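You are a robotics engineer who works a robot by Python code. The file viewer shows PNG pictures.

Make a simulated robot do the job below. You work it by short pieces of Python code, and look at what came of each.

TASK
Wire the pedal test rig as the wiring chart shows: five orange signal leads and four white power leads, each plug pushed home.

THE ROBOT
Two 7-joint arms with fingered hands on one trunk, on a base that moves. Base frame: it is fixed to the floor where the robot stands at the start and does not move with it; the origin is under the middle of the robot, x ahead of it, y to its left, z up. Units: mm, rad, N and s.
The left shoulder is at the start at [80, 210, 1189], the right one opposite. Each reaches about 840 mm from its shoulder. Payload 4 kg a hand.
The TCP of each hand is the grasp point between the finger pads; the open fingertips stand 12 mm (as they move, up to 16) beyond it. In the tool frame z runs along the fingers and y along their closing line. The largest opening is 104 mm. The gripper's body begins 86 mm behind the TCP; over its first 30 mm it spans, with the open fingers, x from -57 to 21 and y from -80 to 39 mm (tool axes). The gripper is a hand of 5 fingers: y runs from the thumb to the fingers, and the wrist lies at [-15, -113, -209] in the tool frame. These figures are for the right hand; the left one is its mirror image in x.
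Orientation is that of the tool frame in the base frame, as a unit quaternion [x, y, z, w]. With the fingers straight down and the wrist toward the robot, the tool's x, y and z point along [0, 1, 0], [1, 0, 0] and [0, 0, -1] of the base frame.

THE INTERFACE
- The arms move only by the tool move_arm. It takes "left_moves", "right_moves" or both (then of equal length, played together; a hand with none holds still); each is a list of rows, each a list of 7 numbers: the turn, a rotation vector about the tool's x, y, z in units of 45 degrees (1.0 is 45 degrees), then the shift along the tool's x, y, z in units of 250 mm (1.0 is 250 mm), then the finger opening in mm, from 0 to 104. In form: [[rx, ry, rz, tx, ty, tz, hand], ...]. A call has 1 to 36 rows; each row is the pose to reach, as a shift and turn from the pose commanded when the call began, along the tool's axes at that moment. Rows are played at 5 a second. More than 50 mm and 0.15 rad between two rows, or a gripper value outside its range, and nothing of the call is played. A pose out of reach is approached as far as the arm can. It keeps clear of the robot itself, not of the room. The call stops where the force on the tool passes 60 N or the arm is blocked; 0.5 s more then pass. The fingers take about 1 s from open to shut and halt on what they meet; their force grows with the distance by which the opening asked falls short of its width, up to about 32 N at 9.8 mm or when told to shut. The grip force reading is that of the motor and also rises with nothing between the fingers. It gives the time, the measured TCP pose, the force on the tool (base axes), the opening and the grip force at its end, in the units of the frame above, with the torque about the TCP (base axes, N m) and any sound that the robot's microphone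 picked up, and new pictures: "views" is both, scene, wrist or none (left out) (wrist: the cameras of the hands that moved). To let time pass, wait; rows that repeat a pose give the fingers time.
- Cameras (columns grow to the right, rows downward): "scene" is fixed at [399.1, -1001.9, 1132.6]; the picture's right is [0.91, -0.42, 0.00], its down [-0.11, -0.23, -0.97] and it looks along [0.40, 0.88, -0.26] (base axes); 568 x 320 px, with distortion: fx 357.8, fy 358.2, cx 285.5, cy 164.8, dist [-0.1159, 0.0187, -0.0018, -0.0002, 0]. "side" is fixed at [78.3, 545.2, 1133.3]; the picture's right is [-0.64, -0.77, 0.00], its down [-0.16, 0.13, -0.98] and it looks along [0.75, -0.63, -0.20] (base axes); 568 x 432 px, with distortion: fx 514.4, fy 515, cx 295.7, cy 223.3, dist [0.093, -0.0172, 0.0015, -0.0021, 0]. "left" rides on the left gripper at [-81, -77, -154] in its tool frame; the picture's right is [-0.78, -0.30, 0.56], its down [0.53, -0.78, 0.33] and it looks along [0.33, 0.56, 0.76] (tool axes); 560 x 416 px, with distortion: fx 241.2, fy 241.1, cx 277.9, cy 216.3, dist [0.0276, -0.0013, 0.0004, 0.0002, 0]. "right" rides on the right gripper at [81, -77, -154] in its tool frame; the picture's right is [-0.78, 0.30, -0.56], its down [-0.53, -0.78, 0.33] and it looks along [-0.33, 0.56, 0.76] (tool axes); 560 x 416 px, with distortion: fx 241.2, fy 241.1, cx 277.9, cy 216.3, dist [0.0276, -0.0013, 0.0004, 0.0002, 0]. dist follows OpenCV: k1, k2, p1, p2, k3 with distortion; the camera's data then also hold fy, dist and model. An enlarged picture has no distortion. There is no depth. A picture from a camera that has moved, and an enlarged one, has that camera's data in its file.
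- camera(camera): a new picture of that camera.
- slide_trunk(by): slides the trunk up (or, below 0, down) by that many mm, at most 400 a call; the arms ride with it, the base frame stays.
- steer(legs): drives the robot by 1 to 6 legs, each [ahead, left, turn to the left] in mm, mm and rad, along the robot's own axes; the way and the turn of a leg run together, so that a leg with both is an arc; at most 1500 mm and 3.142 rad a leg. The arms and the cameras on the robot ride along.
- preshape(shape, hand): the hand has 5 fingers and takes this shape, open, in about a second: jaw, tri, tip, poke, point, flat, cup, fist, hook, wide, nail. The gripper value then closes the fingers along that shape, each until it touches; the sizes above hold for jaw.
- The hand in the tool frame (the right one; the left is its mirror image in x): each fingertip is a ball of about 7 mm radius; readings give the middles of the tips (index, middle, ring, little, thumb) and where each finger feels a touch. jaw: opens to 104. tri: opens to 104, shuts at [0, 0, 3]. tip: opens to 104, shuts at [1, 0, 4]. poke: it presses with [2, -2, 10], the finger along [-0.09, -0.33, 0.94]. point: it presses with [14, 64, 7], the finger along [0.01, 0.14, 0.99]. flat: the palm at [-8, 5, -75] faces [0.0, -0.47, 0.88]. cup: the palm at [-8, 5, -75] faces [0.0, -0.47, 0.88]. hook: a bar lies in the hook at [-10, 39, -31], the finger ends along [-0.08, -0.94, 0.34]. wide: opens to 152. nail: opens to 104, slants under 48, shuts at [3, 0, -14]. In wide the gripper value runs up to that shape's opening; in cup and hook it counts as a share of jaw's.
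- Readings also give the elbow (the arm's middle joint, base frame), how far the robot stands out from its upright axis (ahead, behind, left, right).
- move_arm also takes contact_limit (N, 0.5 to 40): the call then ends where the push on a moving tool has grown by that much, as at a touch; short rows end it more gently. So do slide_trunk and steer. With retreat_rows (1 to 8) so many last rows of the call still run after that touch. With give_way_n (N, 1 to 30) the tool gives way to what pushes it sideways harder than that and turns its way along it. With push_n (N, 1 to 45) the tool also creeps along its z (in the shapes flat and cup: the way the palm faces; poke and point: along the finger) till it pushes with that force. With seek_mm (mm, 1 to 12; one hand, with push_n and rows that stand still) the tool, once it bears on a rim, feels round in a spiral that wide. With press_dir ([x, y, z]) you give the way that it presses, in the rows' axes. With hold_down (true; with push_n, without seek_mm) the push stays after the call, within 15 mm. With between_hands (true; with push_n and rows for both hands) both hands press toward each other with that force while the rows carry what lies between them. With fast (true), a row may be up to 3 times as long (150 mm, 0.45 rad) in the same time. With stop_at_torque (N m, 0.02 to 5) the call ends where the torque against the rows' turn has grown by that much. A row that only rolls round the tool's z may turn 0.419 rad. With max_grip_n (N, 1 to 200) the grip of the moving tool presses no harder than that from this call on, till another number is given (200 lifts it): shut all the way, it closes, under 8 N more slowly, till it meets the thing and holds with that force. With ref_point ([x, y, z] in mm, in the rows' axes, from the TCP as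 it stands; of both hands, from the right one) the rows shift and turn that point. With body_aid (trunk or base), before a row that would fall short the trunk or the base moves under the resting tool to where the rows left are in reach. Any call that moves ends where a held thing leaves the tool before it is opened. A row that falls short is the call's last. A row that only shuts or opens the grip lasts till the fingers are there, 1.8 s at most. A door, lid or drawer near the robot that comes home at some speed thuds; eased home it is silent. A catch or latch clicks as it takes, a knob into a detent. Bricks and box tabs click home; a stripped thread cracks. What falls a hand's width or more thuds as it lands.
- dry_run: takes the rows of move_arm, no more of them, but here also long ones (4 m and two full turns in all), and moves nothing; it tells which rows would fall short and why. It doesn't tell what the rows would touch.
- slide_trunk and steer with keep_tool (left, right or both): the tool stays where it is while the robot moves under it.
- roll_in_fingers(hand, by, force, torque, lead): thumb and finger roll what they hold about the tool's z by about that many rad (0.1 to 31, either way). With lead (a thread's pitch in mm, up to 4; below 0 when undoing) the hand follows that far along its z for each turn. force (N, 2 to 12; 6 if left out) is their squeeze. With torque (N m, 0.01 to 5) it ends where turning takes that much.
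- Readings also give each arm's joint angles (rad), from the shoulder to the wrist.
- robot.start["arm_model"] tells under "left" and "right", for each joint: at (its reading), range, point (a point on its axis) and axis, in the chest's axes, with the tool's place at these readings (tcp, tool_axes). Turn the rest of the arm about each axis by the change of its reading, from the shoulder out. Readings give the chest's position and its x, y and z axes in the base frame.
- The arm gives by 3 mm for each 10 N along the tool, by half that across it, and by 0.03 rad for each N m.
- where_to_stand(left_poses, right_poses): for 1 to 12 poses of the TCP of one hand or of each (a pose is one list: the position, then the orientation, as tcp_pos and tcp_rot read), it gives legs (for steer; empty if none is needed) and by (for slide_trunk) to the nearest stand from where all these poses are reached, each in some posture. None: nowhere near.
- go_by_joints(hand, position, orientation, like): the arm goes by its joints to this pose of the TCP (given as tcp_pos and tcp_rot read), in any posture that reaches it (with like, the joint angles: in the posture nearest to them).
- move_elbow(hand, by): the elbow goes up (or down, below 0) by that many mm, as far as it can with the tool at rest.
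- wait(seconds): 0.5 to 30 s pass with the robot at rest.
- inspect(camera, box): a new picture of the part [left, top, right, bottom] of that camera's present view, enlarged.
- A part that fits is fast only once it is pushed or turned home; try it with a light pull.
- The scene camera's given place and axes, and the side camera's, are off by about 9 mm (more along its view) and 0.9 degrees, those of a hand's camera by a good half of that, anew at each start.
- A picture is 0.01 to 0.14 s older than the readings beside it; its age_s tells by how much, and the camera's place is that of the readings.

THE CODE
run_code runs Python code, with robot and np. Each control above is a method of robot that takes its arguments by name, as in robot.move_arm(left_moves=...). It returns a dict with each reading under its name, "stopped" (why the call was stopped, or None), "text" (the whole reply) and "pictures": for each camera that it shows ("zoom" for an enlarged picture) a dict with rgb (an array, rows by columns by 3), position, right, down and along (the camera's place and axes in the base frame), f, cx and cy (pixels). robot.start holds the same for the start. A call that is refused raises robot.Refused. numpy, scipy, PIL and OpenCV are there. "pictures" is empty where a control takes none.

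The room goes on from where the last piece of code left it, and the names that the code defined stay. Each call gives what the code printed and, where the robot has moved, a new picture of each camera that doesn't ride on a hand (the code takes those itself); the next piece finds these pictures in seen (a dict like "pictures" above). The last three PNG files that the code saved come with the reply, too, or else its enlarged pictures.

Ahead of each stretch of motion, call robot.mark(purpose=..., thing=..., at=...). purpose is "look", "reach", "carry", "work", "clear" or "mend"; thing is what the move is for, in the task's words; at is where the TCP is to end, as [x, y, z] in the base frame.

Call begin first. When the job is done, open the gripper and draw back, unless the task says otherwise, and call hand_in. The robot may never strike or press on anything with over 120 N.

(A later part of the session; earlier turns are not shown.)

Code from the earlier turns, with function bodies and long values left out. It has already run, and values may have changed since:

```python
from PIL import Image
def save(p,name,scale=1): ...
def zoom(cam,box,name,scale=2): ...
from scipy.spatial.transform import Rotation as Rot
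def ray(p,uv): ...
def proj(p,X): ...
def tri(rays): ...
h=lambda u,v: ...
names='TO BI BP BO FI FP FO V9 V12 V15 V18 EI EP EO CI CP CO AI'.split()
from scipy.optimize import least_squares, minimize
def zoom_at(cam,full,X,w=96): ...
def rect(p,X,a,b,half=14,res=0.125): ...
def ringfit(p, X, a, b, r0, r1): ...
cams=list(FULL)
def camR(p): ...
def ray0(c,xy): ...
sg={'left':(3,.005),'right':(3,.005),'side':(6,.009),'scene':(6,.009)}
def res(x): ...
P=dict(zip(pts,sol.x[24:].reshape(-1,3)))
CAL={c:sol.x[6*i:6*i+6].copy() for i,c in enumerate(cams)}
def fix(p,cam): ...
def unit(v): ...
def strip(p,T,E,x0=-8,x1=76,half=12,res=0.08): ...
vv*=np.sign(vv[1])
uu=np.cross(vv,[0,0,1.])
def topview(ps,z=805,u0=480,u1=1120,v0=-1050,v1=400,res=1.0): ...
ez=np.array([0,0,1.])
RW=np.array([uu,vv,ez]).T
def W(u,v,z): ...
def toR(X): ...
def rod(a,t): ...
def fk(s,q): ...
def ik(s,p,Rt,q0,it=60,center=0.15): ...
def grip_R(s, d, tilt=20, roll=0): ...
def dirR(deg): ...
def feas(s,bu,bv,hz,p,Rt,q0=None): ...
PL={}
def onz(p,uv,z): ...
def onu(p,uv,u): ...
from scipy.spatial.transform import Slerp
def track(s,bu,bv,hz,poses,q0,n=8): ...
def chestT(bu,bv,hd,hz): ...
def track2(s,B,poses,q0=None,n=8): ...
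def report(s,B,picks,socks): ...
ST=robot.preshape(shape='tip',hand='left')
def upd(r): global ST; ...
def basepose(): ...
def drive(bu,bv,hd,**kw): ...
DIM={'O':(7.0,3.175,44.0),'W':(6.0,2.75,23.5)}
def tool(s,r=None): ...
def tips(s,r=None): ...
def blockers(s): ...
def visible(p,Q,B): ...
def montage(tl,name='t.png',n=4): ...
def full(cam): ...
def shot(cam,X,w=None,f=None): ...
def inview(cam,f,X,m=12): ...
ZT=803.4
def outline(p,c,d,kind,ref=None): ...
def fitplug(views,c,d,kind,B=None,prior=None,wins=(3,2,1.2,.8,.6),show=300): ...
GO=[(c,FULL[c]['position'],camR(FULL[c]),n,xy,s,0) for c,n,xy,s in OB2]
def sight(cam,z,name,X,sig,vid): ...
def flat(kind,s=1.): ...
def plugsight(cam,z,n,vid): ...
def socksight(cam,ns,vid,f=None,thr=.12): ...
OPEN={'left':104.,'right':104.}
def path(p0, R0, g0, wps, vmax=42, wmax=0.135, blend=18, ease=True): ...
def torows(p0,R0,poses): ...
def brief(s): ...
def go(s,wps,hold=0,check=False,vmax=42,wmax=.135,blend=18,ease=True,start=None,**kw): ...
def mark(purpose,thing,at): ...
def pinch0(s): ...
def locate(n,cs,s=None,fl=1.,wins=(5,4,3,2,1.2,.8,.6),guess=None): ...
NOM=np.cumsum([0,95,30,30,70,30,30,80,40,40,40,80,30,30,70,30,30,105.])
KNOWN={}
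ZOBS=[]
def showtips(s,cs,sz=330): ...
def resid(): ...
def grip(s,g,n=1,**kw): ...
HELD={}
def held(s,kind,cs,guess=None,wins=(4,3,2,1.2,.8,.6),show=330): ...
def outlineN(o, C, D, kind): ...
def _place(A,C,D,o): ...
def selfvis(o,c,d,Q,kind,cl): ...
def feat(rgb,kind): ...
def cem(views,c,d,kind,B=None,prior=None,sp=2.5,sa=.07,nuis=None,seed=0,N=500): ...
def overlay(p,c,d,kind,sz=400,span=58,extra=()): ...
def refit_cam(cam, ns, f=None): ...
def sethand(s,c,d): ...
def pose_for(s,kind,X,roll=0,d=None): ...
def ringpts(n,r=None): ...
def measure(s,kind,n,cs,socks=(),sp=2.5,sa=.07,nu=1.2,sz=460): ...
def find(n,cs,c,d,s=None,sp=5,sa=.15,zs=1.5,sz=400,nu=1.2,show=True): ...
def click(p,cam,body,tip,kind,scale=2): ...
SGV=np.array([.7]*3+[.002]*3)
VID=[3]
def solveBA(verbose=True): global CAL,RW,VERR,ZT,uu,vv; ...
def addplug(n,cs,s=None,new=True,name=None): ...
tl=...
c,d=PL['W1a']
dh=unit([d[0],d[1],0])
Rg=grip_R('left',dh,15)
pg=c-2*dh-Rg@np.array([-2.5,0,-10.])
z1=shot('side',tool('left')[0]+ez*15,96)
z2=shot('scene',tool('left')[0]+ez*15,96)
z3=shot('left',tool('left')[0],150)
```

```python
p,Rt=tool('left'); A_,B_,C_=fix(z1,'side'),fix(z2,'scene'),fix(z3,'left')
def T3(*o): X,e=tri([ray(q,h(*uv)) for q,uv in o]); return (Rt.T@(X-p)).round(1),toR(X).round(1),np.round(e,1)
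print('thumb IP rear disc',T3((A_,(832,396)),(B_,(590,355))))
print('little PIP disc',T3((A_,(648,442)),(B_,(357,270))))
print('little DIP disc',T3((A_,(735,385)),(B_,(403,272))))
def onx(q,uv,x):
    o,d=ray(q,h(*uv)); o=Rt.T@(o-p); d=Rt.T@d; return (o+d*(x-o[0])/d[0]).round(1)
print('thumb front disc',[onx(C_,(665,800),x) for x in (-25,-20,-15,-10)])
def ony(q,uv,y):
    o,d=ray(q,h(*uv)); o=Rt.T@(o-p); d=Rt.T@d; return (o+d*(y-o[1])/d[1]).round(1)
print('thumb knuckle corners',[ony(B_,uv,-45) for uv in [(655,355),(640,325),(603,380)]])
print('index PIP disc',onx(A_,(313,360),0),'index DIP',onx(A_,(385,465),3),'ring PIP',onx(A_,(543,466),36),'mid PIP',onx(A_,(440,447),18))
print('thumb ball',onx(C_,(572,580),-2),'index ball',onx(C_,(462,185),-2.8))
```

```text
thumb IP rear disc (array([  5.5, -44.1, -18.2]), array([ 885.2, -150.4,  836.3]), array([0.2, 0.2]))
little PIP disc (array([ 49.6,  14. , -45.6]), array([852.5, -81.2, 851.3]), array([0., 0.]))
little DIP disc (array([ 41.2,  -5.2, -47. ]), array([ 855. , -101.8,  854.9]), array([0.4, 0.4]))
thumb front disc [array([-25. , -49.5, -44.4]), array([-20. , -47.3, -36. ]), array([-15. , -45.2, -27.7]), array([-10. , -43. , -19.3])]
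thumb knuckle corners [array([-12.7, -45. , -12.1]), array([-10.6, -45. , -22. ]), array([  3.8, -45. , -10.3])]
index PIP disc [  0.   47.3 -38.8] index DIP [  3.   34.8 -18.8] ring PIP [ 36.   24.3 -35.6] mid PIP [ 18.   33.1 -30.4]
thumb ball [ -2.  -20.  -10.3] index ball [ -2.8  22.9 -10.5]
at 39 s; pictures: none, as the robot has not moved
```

```python
T=tips('left'); mid=(T[0]+T[4])/2; p,Rt=tool('left'); tgt=c-2.5*dh; sh=tgt-mid; sh[2]=0; print(toR(sh))
go('left',[(p+sh-ez*18,Rg,22)])
p,Rt=tool('left'); go('left',[(p-ez*12,Rt,22)],vmax=2.5,ease=False,contact_limit=3)
print(toR(tips('left')[[0,4]]))
grip('left',0,n=2,max_grip_n=5,push_n=3,press_dir=[float(x) for x in tool('left')[1].T@(-ez)])
save(shot('left',(tips('left')[0]+tips('left')[4])/2,130),'a.png',2)
p,Rt=tool('left'); go('left',[(p+ez*30,Rt,0)],vmax=8,hold=1)
m_=(tips('left')[0]+tips('left')[4])/2
z1=shot('side',m_,96); z2=shot('scene',m_,96); z3=shot('left',m_,130)
save(z2,'b.png',2); save(z3,'c.png',2)
```

```text
[2.01 3.58 0.  ]
[39.8] left stop=None tcp(rig)=[ 909.  -107.1  801.9] F=[-0.1 -0.6 -0.6] w=22.7 gf=0.2 tips=[-3.1, 19.0, -14.9],[-2.2, -20.1, -15.2] q=[0.054, 0.339, 0.162, 1.145, -0.735, -1.328, 1.838] elb=[ 526.  -97. 1010.]
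   > left joints allow a turn about the tool's z of: [1.047, -1.745]
[41.5] left stop=stopped in row 5 (left hand): the force on the tool changed by as much as was asked; the commanded pose now lies on the row's line, as far along as the tool got tcp(rig)=[ 909.3 -106.6  794.1] F=[-0.4 -1.4  0.8] w=22.7 gf=0.0 tips=[-3.1, 19.0, -14.9],[-2.8, -18.8, -15.4] q=[0.056, 0.34, 0.162, 1.112, -0.74, -1.304, 1.859] elb=[ 527.  -99. 1010.]
   > left_touch: [-, -, -, -, [1.6, -21.1, -7.2]]
   > left joints allow a turn about the tool's z of: [1.047, -1.745]
   > stopped in row 5 (left hand): the force on the tool changed by as much as was asked; the commanded pose now lies on the row's line, as far along as the tool got
[[ 913.58  -88.01  809.27]
 [ 903.02 -124.3   809.72]]
[43.5] left stop=None tcp(rig)=[ 909.7 -106.8  793.6] F=[0.  0.9 2.6] w=6.4 gf=4.5 tips=[-4.1, 8.9, -14.3],[-2.8, -12.7, -16.3] q=[0.058, 0.34, 0.162, 1.108, -0.742, -1.302, 1.861] elb=[ 527.  -99. 1010.]
   > left_touch: [[-3.1, 4.8, -11.9], -, -, -, [-1.4, -6.9, -13.1]]
   > left joints allow a turn about the tool's z of: [1.047, -1.745]
[45.1] left stop=None tcp(rig)=[ 908.4 -106.8  820.8] F=[-1.1 -0.3 -0.2] w=6.2 gf=3.4 tips=[-2.8, 9.9, -13.0],[-2.8, -12.7, -16.3] q=[0.051, 0.339, 0.166, 1.21, -0.726, -1.377, 1.794] elb=[ 528.  -98. 1011.]
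   > left_touch: [[-3.6, 4.1, -11.5], -, -, -, [-3.0, -7.5, -13.0]]
   > left joints allow a turn about the tool's z of: [1.222, -1.745]
at 45 s; pictures: scene, side, a.png, b.png, c.png
```

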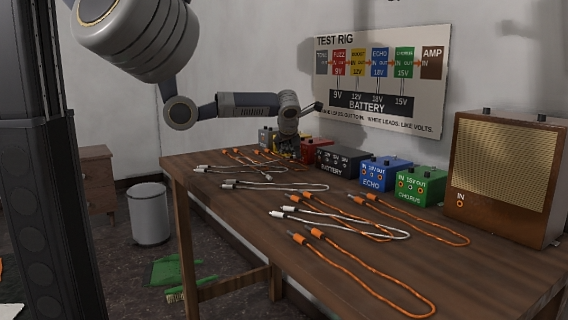

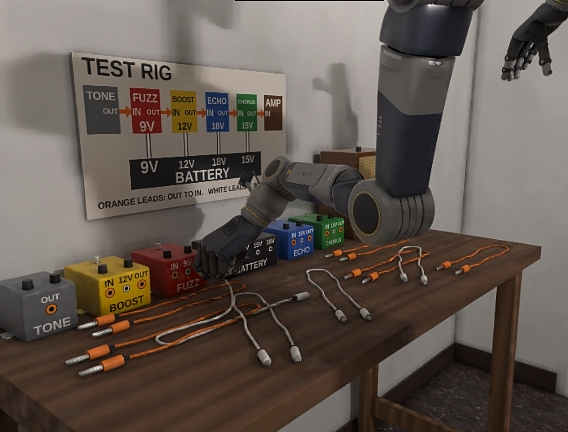

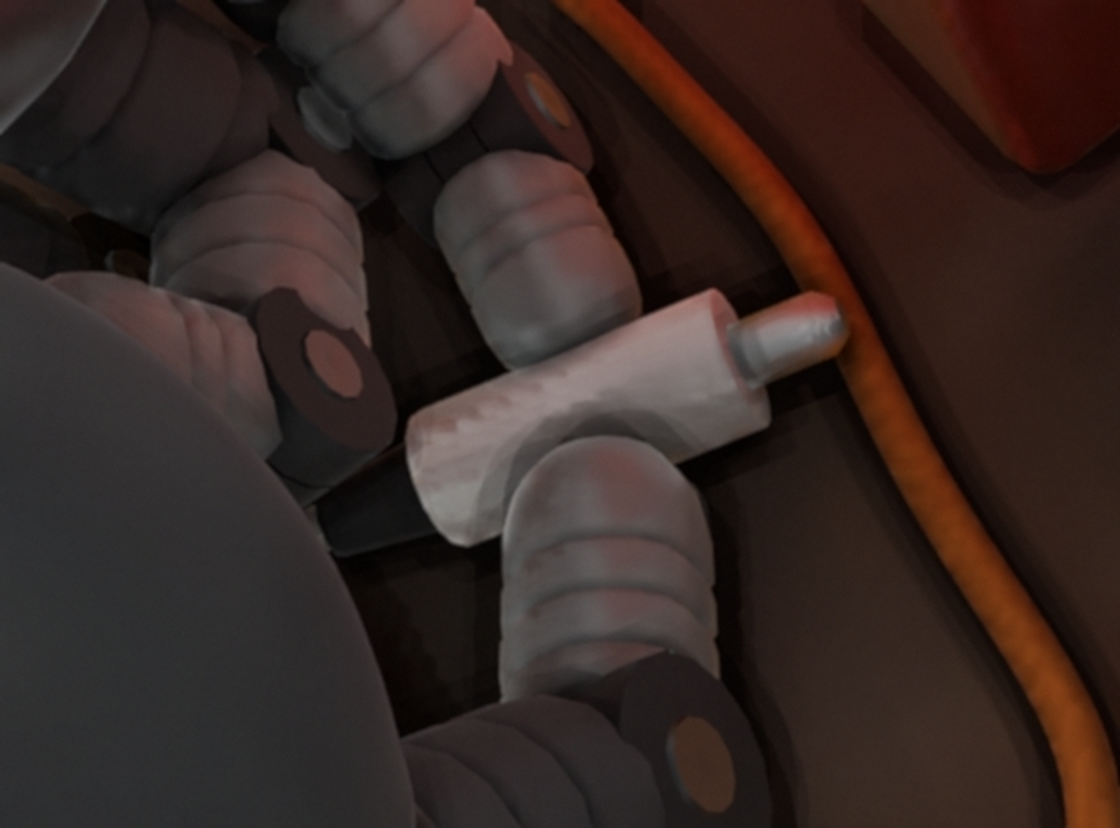

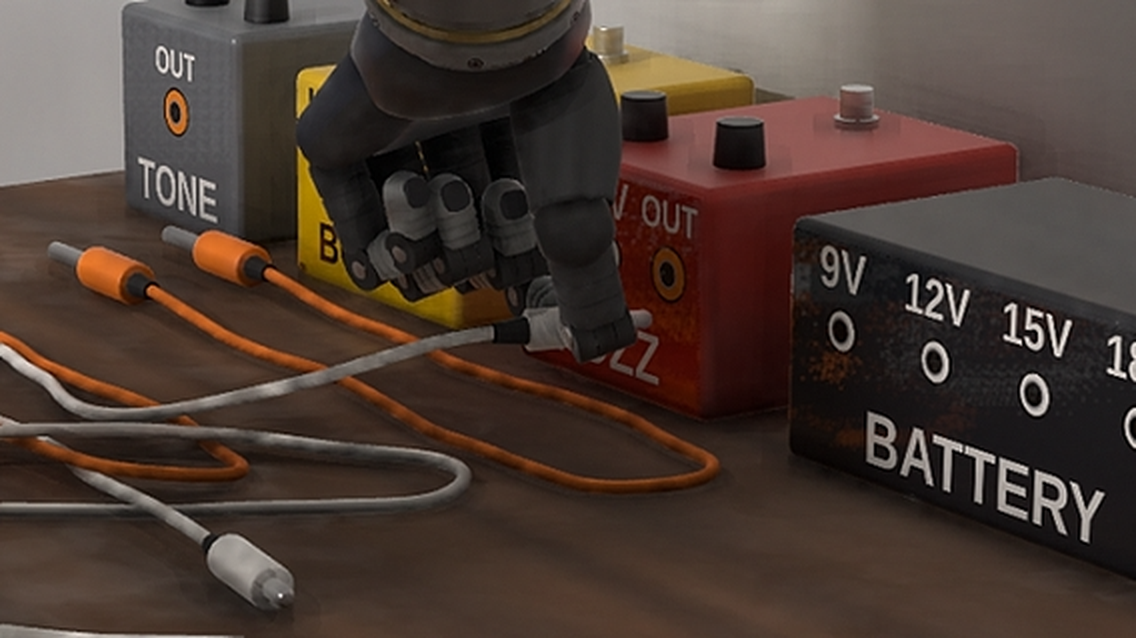

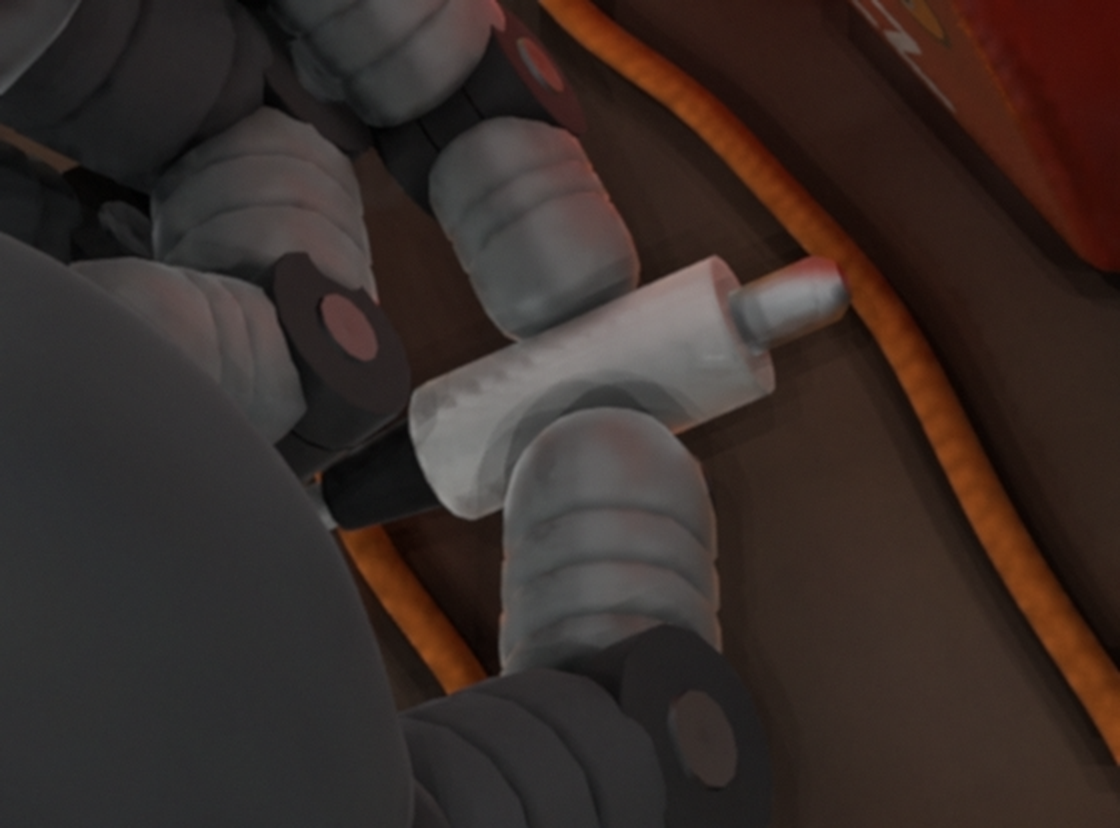

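```python
def blockers(s):
    p,Rt=tool(s); t=(tips(s)-p)@Rt; sx=1 if s=='right' else -1; B=[]
    i0,t0=t[0],t[4]
    chains=[([i0,i0+[2*sx,18,-5],i0+[4*sx,32,-25],np.array([12*sx,33,-72])],[6.5,8,8.5,10]),([t0,t0+[1*sx,-24,-3.5],np.array([0,-42,-52.]),np.array([0,-42,-95.])],[7.5,10,11,14])]
    for x,z in ((-9,0),(-26,-7),(-42,-14)): chains.append(([np.array(q,float)+[x*sx,0,z] for q in ((0,-4,-47),(0,9,-28),(0,33,-30),(0,30,-72))],[7.5,8,8.5,9]))
    for pts_,rs in chains:
        for k in range(3):
            for f in np.linspace(0,1,6): B.append(np.r_[p+Rt@(pts_[k]*(1-f)+pts_[k+1]*f),rs[k]*(1-f)+rs[k+1]*f])
    return np.array(B)
def heldguess(s,ahead=0.,tilt=15):
    t=np.array(ST[s+'_fingertips'])[[0,4],:3].mean(0); sx=1 if s=='right' else -1; dh_=np.array([sx*np.cos(np.radians(tilt)),0,np.sin(np.radians(tilt))])
    HELD[s]=(t+[0,0,2.5]+ahead*dh_,dh_)
heldguess('left',0); c,d=measure('left','W','FP',['left','side','scene']); Image.open('t.png').save('t0.png')
mark('carry','white power lead plug',P['FP']-uu*18)
pp,Rp=pose_for('left','W',P['FP']-uu*12)
go('left',[(pp,Rp,0)],hold=1,max_grip_n=8,vmax=20)
c,d=measure('left','W','FP',['left','side','scene'])
```

```text
in hand [ -4.81  -1.01 -12.55] tilt -13.9 skew -1.8
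tip-socket (u,v,z) [-18.17 -46.59  -7.26] yaw -17.4 pitch 1.1 {0: array([ 0.06, -1.13])} [1.05 1.26 1.16]
[46.4] left stop=None tcp(rig)=[913.7 -65.9 829.4] F=[-0.3 -0.1  0.3] w=6.6 gf=3.6 tips=[-4.2, 9.3, -13.8],[-2.8, -12.7, -16.3] q=[0.098, 0.454, 0.223, 1.089, -0.787, -1.511, 1.958] elb=[ 556. -111. 1022.]
   > left_touch: [[-3.9, 3.9, -13.0], -, -, -, [-2.5, -7.6, -14.2]]
   > left joints allow a turn about the tool's z of: [4.712, -1.571]
in hand [ -5.26  -1.78 -12.13] tilt -12.5 skew -0.5
tip-socket (u,v,z) [-10.78   1.34   1.26] yaw 1.1 pitch 1.7 {0: array([0.23, 0.46])} [1.04 1.12 1.32]
at 46 s; pictures: scene, side, t0.png, t.png
```

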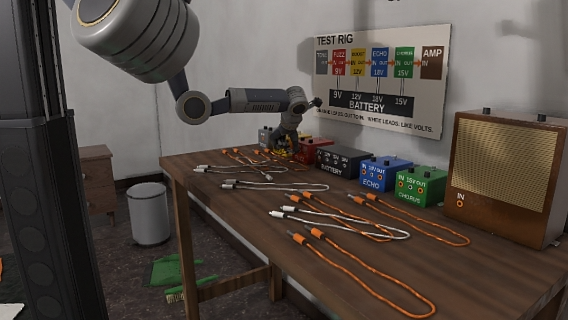

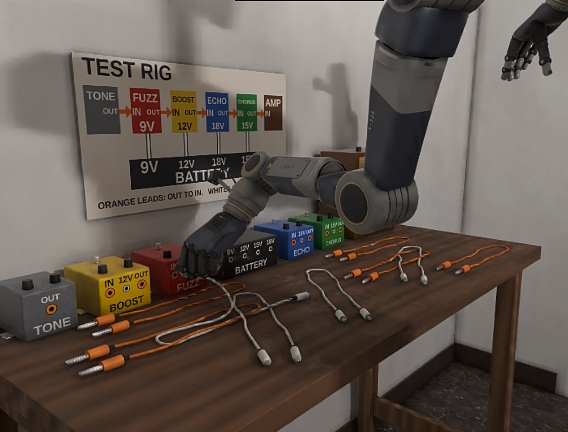

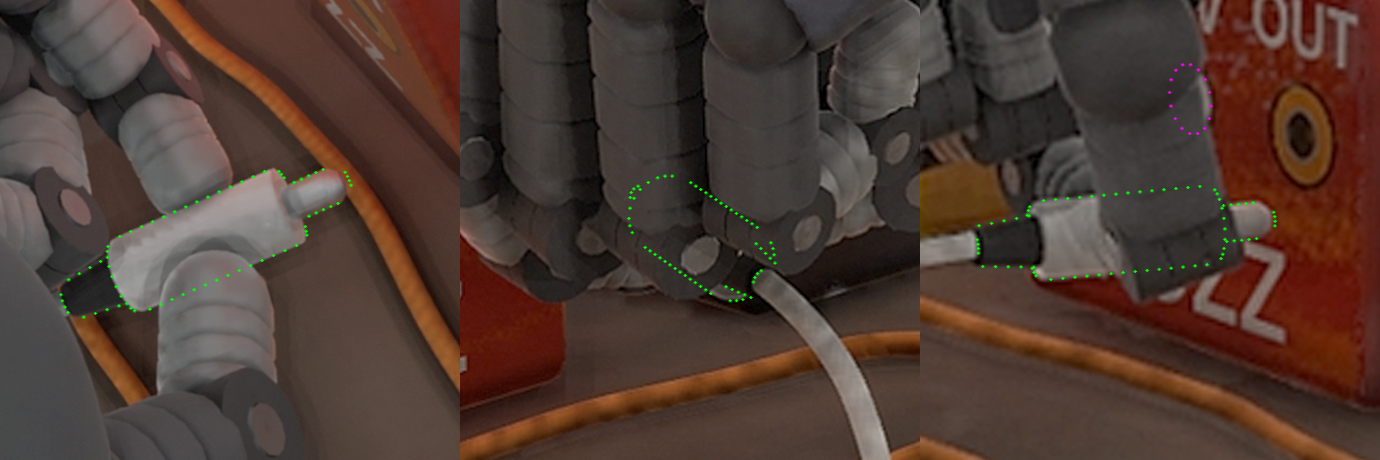

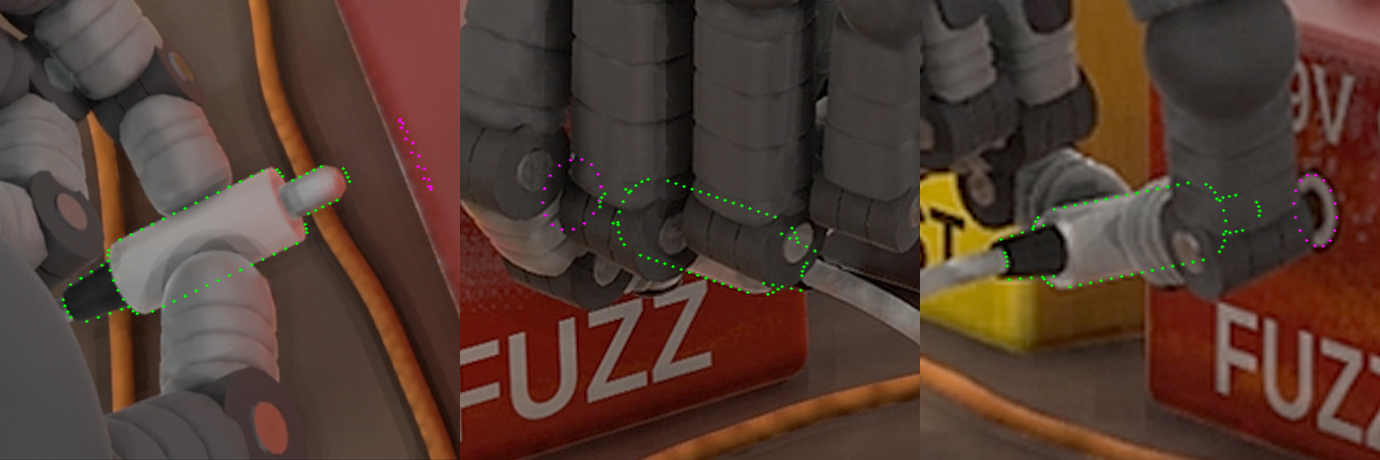

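```python
mark('work','white power lead plug into FUZZ 9V',P['FP']-uu*15)
p1,R1=pose_for('left','W',P['FP']-uu*4); p2,_=pose_for('left','W',P['FP']+uu*11)
go('left',[(p1,R1,0)],max_grip_n=12)
pa=tool('left')[0]; go('left',[(pa+uu*15,tool('left')[1],0)],vmax=2.5,ease=False,contact_limit=4)
print('advanced',toR(tool('left')[0]-pa))
c,d=measure('left','W','FP',['left','side','scene'])
```

```text
[47.2] left stop=None tcp(rig)=[920.6 -67.1 828.1] F=[-0.  -0.9 -0.9] w=5.8 gf=5.2 tips=[-4.2, 9.3, -13.8],[-2.8, -12.7, -16.3] q=[0.115, 0.49, 0.227, 1.045, -0.777, -1.506, 1.918] elb=[ 564. -114. 1026.]
   > left_touch: [[-3.8, 3.9, -13.7], -, -, -, [-3.4, -8.7, -13.6]]
   > left joints allow a turn about the tool's z of: [4.712, -1.396]
[49.0] left stop=stopped in row 6 (left hand): the force on the tool changed by as much as was asked; the commanded pose now lies on the row's line, as far along as the tool got tcp(rig)=[928.2 -68.4 829.9] F=[ 0.1  1.2 -0.3] w=5.6 gf=9.9 tips=[-4.2, 7.3, -14.6],[-2.8, -12.7, -16.3] q=[0.122, 0.515, 0.227, 1.012, -0.782, -1.497, 1.922] elb=[ 572. -115. 1032.]
   > left_touch: [[-3.3, 4.0, -13.9], -, -, -, [-2.6, -7.0, -13.0]]
   > left joints allow a turn about the tool's z of: [4.712, -1.396]
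   > stopped in row 6 (left hand): the force on the tool changed by as much as was asked; the commanded pose now lies on the row's line, as far along as the tool got
advanced [ 7.6  -1.22  1.8 ]
in hand [ -4.12  -1.01 -11.04] tilt -12.1 skew 2.3
tip-socket (u,v,z) [ 3.19  0.45 -0.2 ] yaw 2.9 pitch 0.3 {0: array([-0.46,  0.83])} [0.75 1.43 1.24]
at 49 s; pictures: scene, side, t.png
```

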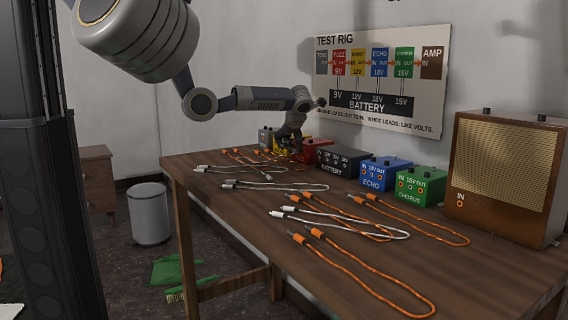

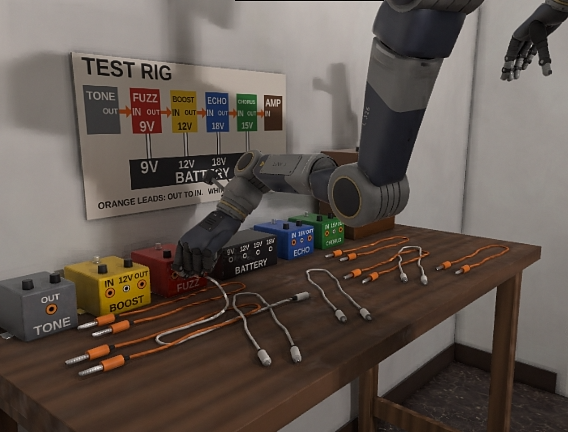

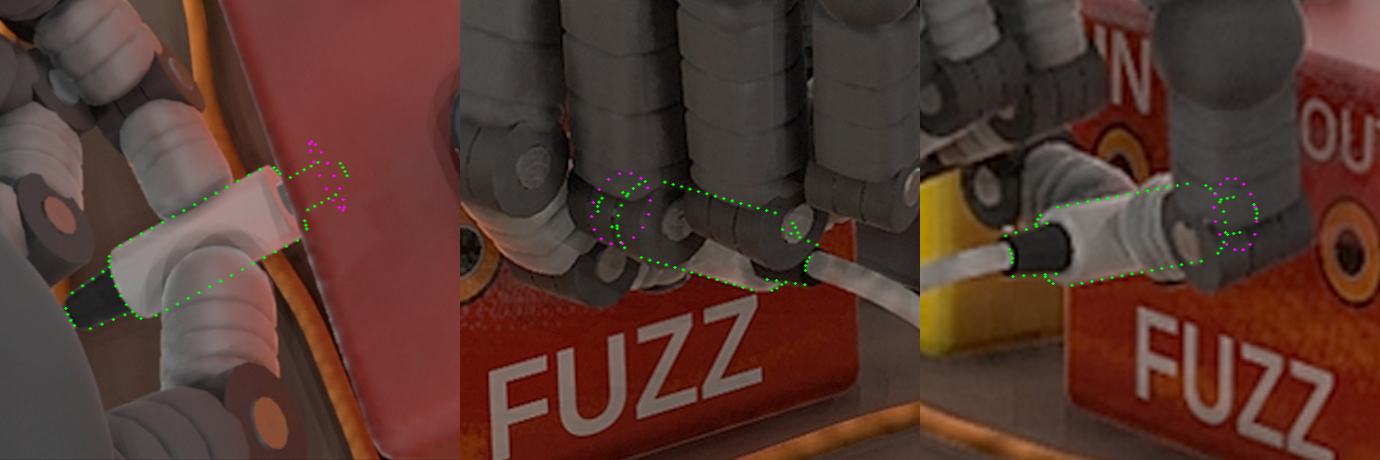

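```python
pa,Ra=tool('left'); go('left',[(pa+uu*10,Ra,0)],vmax=2,ease=False,contact_limit=14,max_grip_n=14)
print('advanced',toR(tool('left')[0]-pa)); print(ST['text'][-600:])
c,d=measure('left','W','FP',['left','side','scene'])
```

```text
[50.5] left stop=None tcp(rig)=[932.3 -66.8 829.6] F=[-9.4  1.   0.5] w=5.7 gf=14.1 tips=[-3.9, 8.7, -13.8],[-2.7, -11.8, -15.9] q=[0.133, 0.543, 0.225, 0.969, -0.787, -1.487, 1.929] elb=[ 582. -113. 1032.]
   > left_touch: [[-2.8, 5.3, -14.0], -, -, -, [-1.6, -7.4, -15.4]]
   > left joints allow a turn about the tool's z of: [4.538, -1.222]
advanced [ 4.1   1.57 -0.3 ]
 103.5
right_finger_force: 0.0
right_shape: jaw
right_fingertips: [[6.8, 58.4, 3.7], [-11.5, 59.8, 4.1], [-28.4, 59.1, -0.1], [-43.4, 57.0, -18.4], [0.5, -59.7, 2.2]]
right_joint angles: [0.745, 1.194, -0.541, 1.782, 0.801, -2.012, 0.33]
right_elbow: [415.0, -626.2, 1176.0]
left joints allow a turn about the tool's z of: [4.538, -1.222]
trunk travel left (down, up): [-675.0, 165.0]
robot x, y, heading: [311.7, -150.0, -0.377]
stands out: [576.0, 270.0, 493.0, 476.0]
chest position: [308.0, -153.9, 1299.2]
chest axes: [[0.9295, -0.3687, -0.001], [0.3687, 0.9295, 0.0011], [0.0006, -0.0014, 1.0]]
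in hand [ -2.17  -1.67 -12.02] tilt -12.2 skew -1.1
tip-socket (u,v,z) [ 5.26  0.06 -0.06] yaw -0.3 pitch 0.0 {0: array([0.08, 0.95])} [0.59 1.56 1.35]
at 51 s; pictures: scene, side, t.png
```

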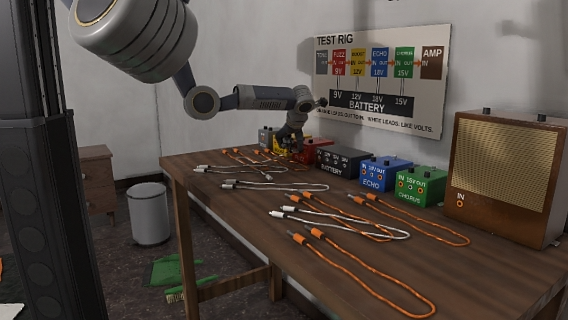

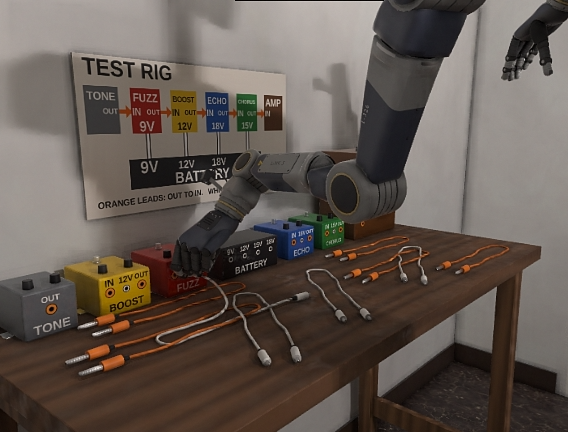

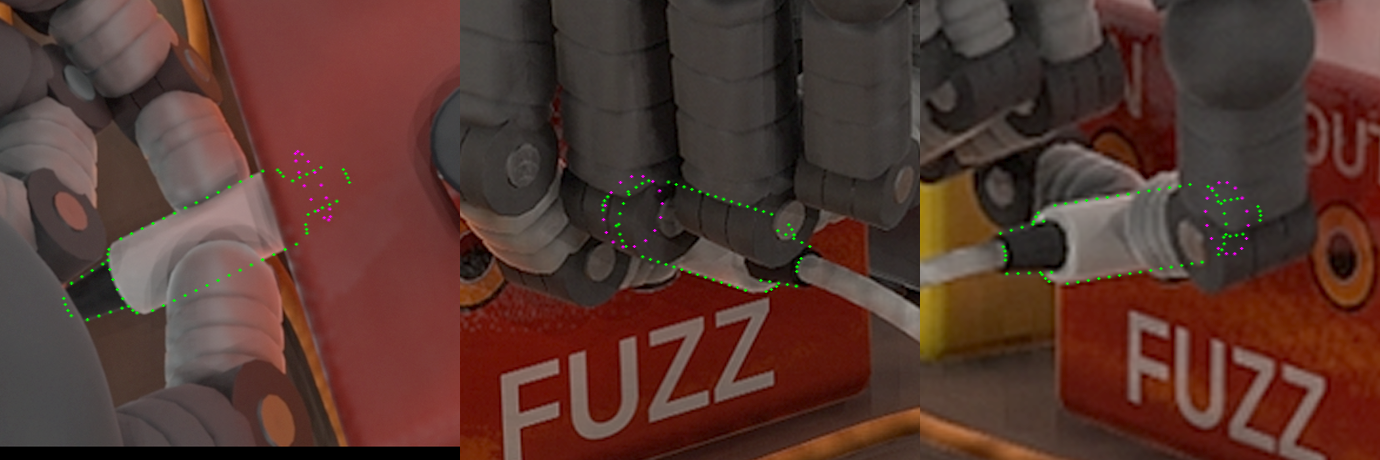

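```python
pa,Ra=tool('left'); go('left',[(pa+uu*8,Ra,0)],vmax=2,ease=False,contact_limit=12,max_grip_n=18)
print('advanced',toR(tool('left')[0]-pa))
c,d=measure('left','W','FP',['left','side','scene'])
```

```text
[51.9] left stop=None tcp(rig)=[937.8 -68.9 827.9] F=[-16.3   0.5   3.5] w=6.1 gf=18.4 tips=[-3.9, 8.7, -13.8],[-2.5, -11.0, -16.0] q=[0.141, 0.567, 0.225, 0.929, -0.792, -1.477, 1.934] elb=[ 588. -116. 1036.]
   > left_touch: [[-2.8, 4.6, -13.1], -, -, -, [-1.6, -6.9, -14.6]]
   > left joints allow a turn about the tool's z of: [4.189, -1.222]
   > heard: snap
advanced [ 5.54 -2.1  -1.7 ]
in hand [ -1.49   0.53 -14.  ] tilt -11.8 skew -0.7
tip-socket (u,v,z) [9.71 0.33 0.14] yaw 0.2 pitch 0.3 {0: array([0.24, 0.44])} [0.48 1.53 1.34]
at 52 s; pictures: scene, side, t.png
```

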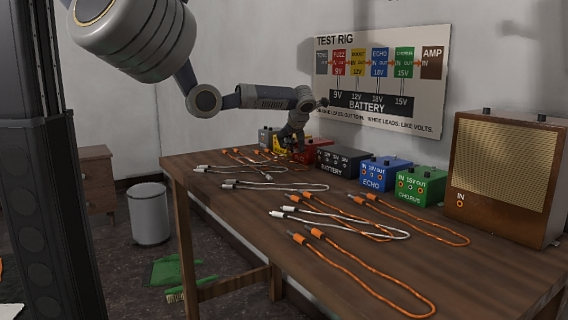

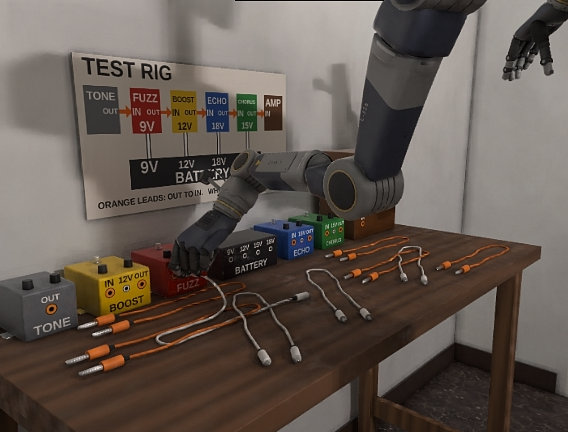

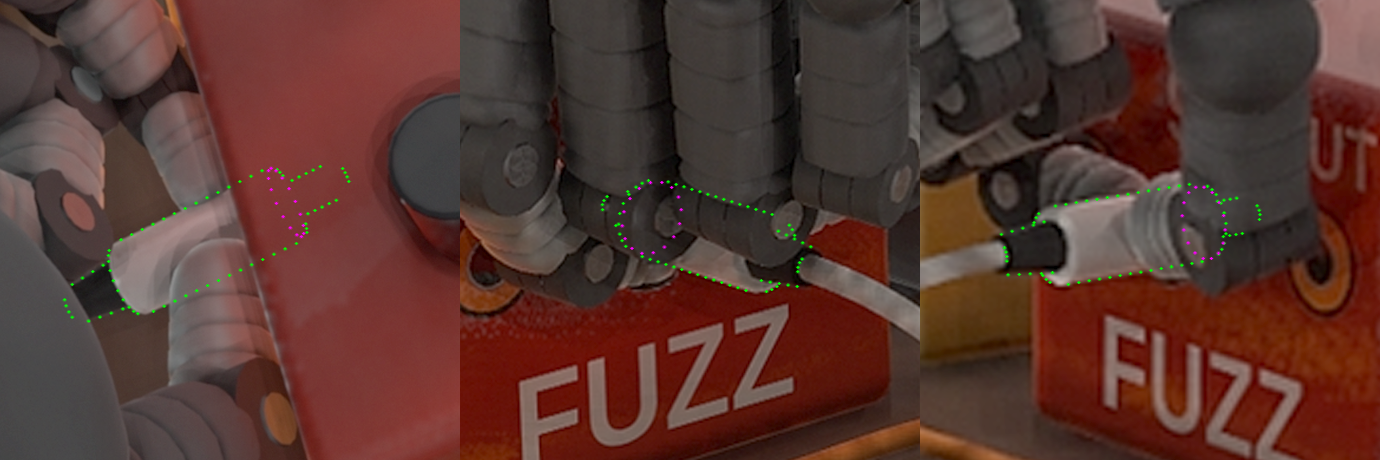

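```python
pa,Ra=tool('left'); go('left',[(pa-uu*11.5,Ra,0)],vmax=4,ease=False,hold=2)
c,d=measure('left','W','FP',['left','side','scene'])
```

```text
[52.9] left stop=None tcp(rig)=[935.7 -67.4 829.2] F=[1.6 1.7 1. ] w=5.5 gf=17.7 tips=[-3.6, 7.4, -14.2],[-2.8, -11.7, -16.2] q=[0.133, 0.538, 0.225, 0.979, -0.787, -1.484, 1.925] elb=[ 578. -114. 1034.]
   > left_touch: [[-3.5, 4.5, -12.4], -, -, -, [-3.8, -6.4, -13.9]]
   > left joints allow a turn about the tool's z of: [4.538, -1.396]
in hand [ -3.39  -1.51 -12.24] tilt -11.5 skew 0.5
tip-socket (u,v,z) [9.76 0.08 0.42] yaw 0.9 pitch 1.0 {0: array([ 0.32, -0.39])} [0.49 1.43 1.37]
at 53 s; pictures: scene, side, t.png
```

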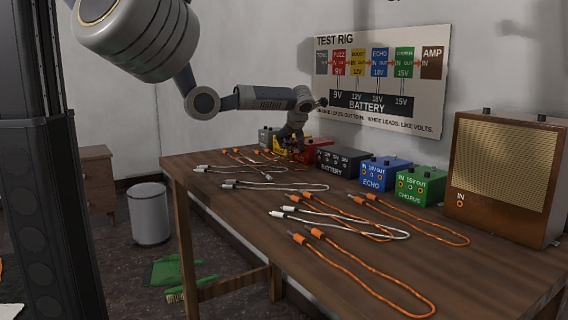

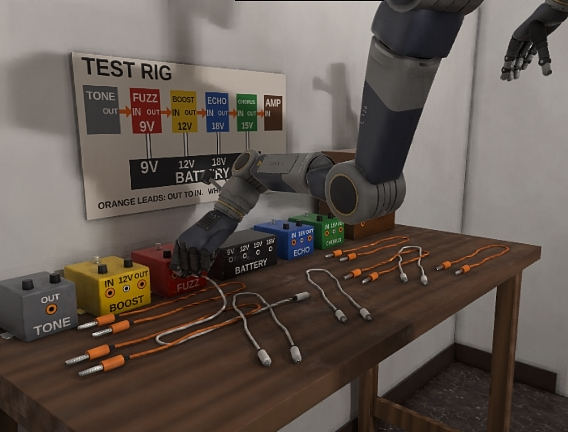

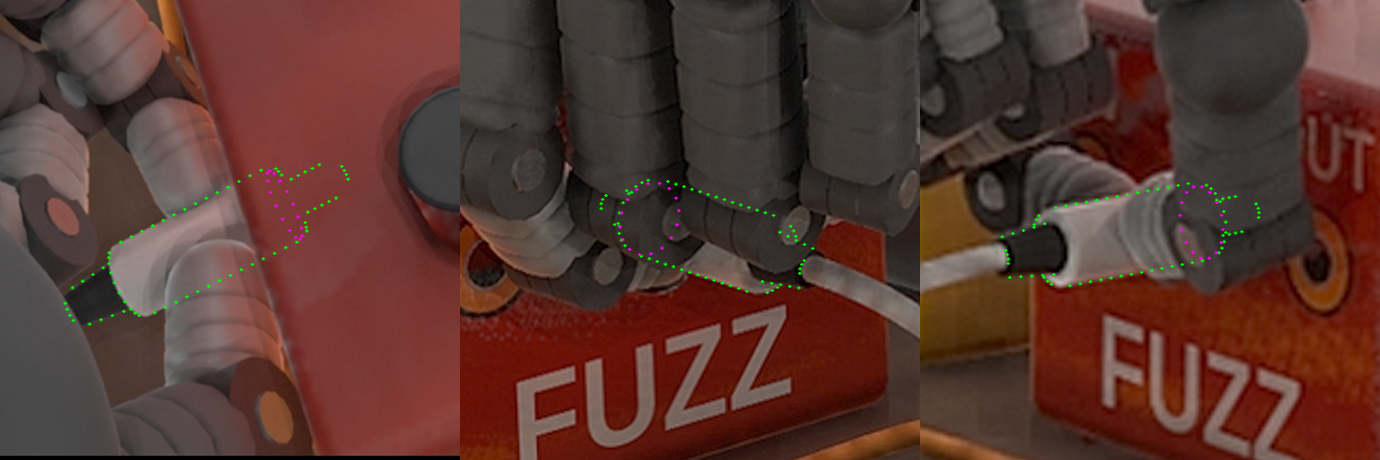

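```python
def pinch0(s): return np.array([3.3 if s=='right' else -3.3,-1.2,-12.3])
def grasp_pose(s,n,back=4.5,tilt=15,roll=0):
    c,d=PL[n]; dh=unit([d[0],d[1],0]); Rg=grip_R(s,dh,tilt,roll); X=c-back*d; X=np.r_[X[:2],ZT+6.0]; return X-Rg@pinch0(s),Rg
def release(s,g=24):
    p,Rt=tool(s); go(s,[(p,Rt,g)],ease=False,hold=1)
t=find('W1b',['side','scene'],*PL['W1b'])
mark('clear','white power lead plug',tool('left')[0]+ez*30-uu*15); grip('left',24)
p,Rt=tool('left'); pg,Rg=grasp_pose('left','W1b')
mark('reach','white power lead plug',pg)
Rm=Slerp([0,1],Rot.from_matrix([Rt,Rg]))(.55).as_matrix()
go('left',[(p+ez*28-uu*8,Rt,24),((p+pg)/2+ez*55,Rm,24),(pg+ez*26,Rg,24)],blend=10)
t=find('W1b',['left'],*PL['W1b'],'left',zs=.5,sp=2.5,sa=.06); save(full('left'),'l.png',2)
```

```text
W1b [ 758.06 -179.89  806.42] yaw -97.4 pitch -1.3 moved [ 0.14 -0.3  -3.33] {} [1.17 1.25]
[54.4] left stop=None tcp(rig)=[934.7 -68.  826.9] F=[-0.5 -0.2  0. ] w=25.1 gf=0.1 tips=[-2.8, 19.4, -14.5],[-2.2, -19.2, -14.8] q=[0.131, 0.536, 0.225, 0.979, -0.787, -1.485, 1.925] elb=[ 578. -114. 1034.]
   > left joints allow a turn about the tool's z of: [4.538, -1.396]
[57.9] left stop=None tcp(rig)=[ 759.8 -175.3  820.9] F=[-0.4  0.5 -0.1] w=25.1 gf=0.0 tips=[-2.8, 19.4, -14.5],[-2.2, -19.2, -14.8] q=[0.01, -0.284, 0.265, 1.789, 0.239, -0.841, 0.155] elb=[ 366.  -12. 1018.]
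   > left joints allow a turn about the tool's z of: [3.491, -2.094]
W1b [ 757.74 -181.32  806.05] yaw -97.8 pitch 0.1 moved [-0.32 -1.43 -0.37] {} [1.27]
at 58 s; pictures: scene, side, t.png, l.png
```

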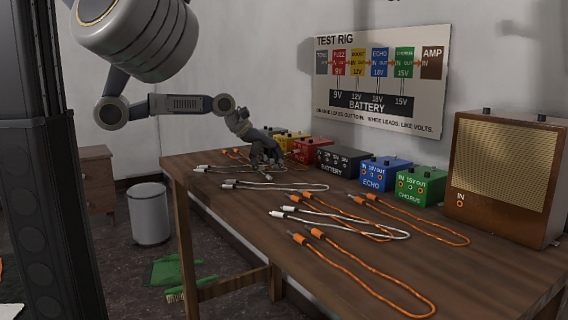

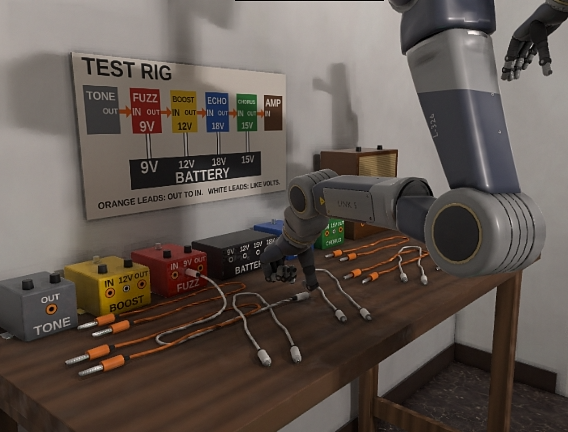

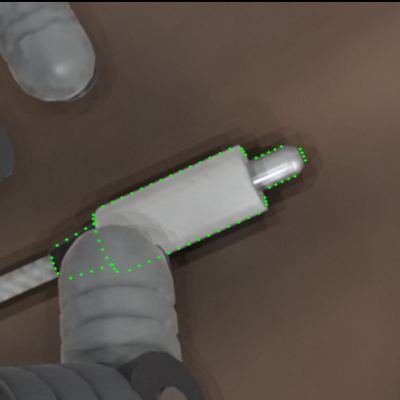

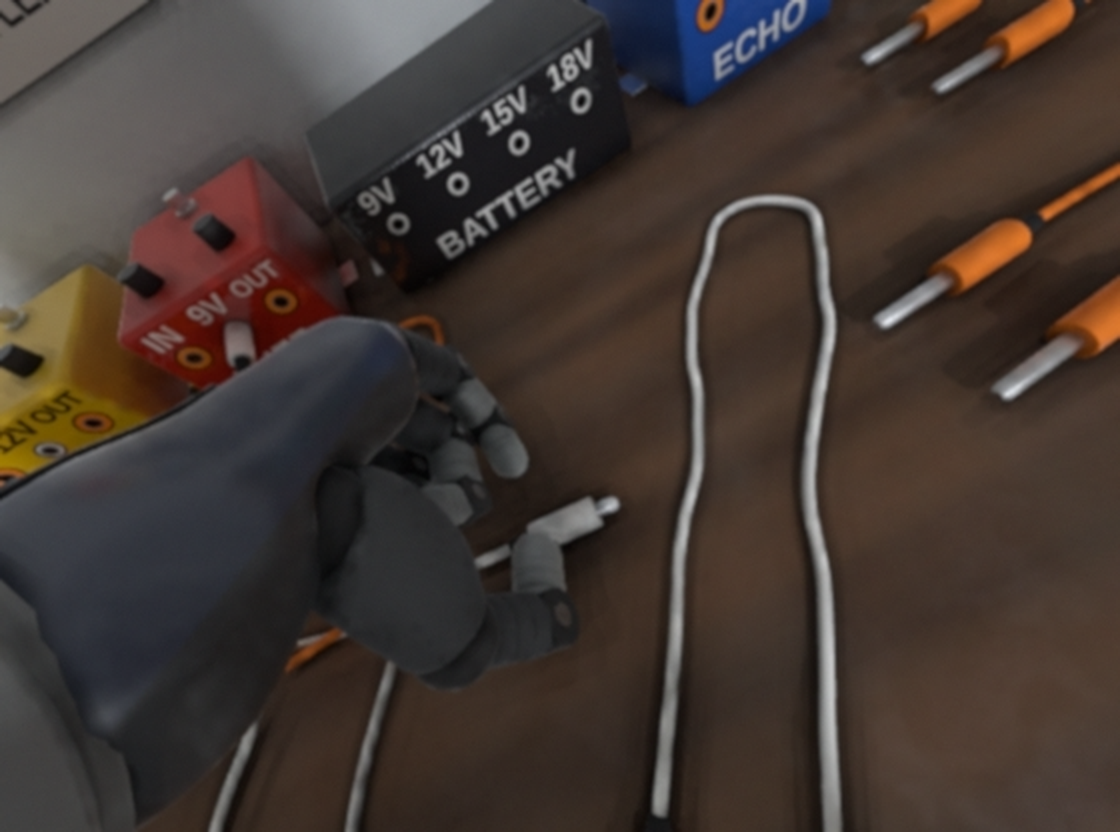

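```python
def grasp(s,n,back=4.5,tilt=15,roll=0,gf=5):
    pg,Rg=grasp_pose(s,n,back,tilt,roll); g=OPEN[s]
    go(s,[(pg+ez*12,Rg,g),(pg-ez*5,Rg,g)],vmax=5,ease=False,blend=3,contact_limit=3)
    print('touch at',(tool(s)[0]-pg)@RW)
    grip(s,0,n=2,max_grip_n=gf,push_n=3,press_dir=[float(x) for x in tool(s)[1].T@(-ez)])
    p,Rt=tool(s); c,d=PL[n]; ch=Rt.T@(c-p); dh_=Rt.T@d; t=np.array(ST[s+'_fingertips'])[[0,4],:3].mean(0); dh_[1]=0; dh_=unit(dh_)
    HELD[s]=(pinch0(s)+dh_*((ch-pinch0(s))@dh_),dh_); print('guess',HELD[s])
def carry(s,kind,n,roll=0,stand=12,via=(),lift=30,vmax=36,check=False,gf=6):
    p,Rt=tool(s); pp,Rp=pose_for(s,kind,P[n]-uu*stand,roll); sl=Slerp([0,1],Rot.from_matrix([Rt,Rp]))
    wps=[(p+ez*lift,Rt,0)]+[(X,sl(f).as_matrix(),0) for X,f in via]+[(pp-uu*22+ez*8,sl(.93).as_matrix(),0),(pp,Rp,0)]
    if check: return go(s,wps,check=True,vmax=vmax,blend=12)
    p0,R0=tool(s); ps=path(p0,R0,0,[(p+ez*14,Rt,0)],vmax=7,ease=False)+path(p+ez*14,Rt,0,wps,vmax,.13,12); ps+=ps[-1:]
    play(s,p0,R0,ps,max_grip_n=gf)
def play(s,p0,R0,ps,**kw):
    g=ps[-1][2]
    while True:
        r=upd(robot.move_arm(**{s+'_moves':torows(p0,R0,ps[:36])},**kw))
        if r['stopped'] or len(ps)<=36: break
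        p0,R0=ps[35][:2]; ps=ps[36:]
    OPEN[s]=g; brief(s)
grasp('left','W1b')
mark('carry','white power lead plug',P['V9']-uu*30)
carry('left','W','V9')
c,d=measure('left','W','V9',['left','side','scene'])
```

```text
[60.0] left stop=stopped in row 7 (left hand): the force on the tool changed by as much as was asked; the commanded pose now lies on the row's line, as far along as the tool got tcp(rig)=[ 758.3 -178.7  792.8] F=[-0.4 -0.4  0.7] w=25.2 gf=0.0 tips=[-2.8, 19.4, -14.5],[-3.2, -20.4, -14.9] q=[0.005, -0.279, 0.26, 1.691, 0.255, -0.747, 0.133] elb=[ 366.  -13. 1016.]
   > left_touch: [-, -, -, -, [2.7, -22.1, -7.6]]
   > left joints allow a turn about the tool's z of: [3.142, -2.443]
   > stopped in row 7 (left hand): the force on the tool changed by as much as was asked; the commanded pose now lies on the row's line, as far along as the tool got
touch at [-1.26 -1.66 -0.44]
[62.0] left stop=None tcp(rig)=[ 758.1 -178.1  792.4] F=[-0.4  1.1  3.6] w=7.4 gf=5.3 tips=[-4.5, 8.5, -13.6],[-2.7, -12.8, -16.8] q=[0.005, -0.283, 0.26, 1.691, 0.257, -0.74, 0.131] elb=[ 366.  -13. 1016.]
   > left_touch: [[-2.0, 7.1, -12.4], -, -, -, [-2.0, -8.3, -12.7]]
   > left joints allow a turn about the tool's z of: [3.142, -2.443]
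guess (array([ -6.36,  -1.2 , -11.49]), array([-0.97,  0.  ,  0.26]))
[66.1] left stop=None tcp(rig)=[ 913.1 -174.9  826.8] F=[-0.7  1.2 -0.8] w=6.0 gf=5.9 tips=[-4.1, 8.8, -13.0],[-3.0, -13.9, -14.7] q=[-0.003, 0.586, 0.012, 0.88, -0.674, -1.618, 2.213] elb=[ 585. -136. 1040.]
   > left_touch: [[-4.5, 3.6, -13.4], -, -, -, [-3.2, -7.0, -12.8]]
   > left joints allow a turn about the tool's z of: [5.061, -1.047]
in hand [ -7.91  -3.17 -10.44] tilt -10.2 skew -7.2
tip-socket (u,v,z) [-8.7  -2.23 -1.15] yaw -6.8 pitch 4.5 {0: array([-0.41, -0.63])} [1.02 0.82 1.17]
at 67 s; pictures: scene, side, t.png
```

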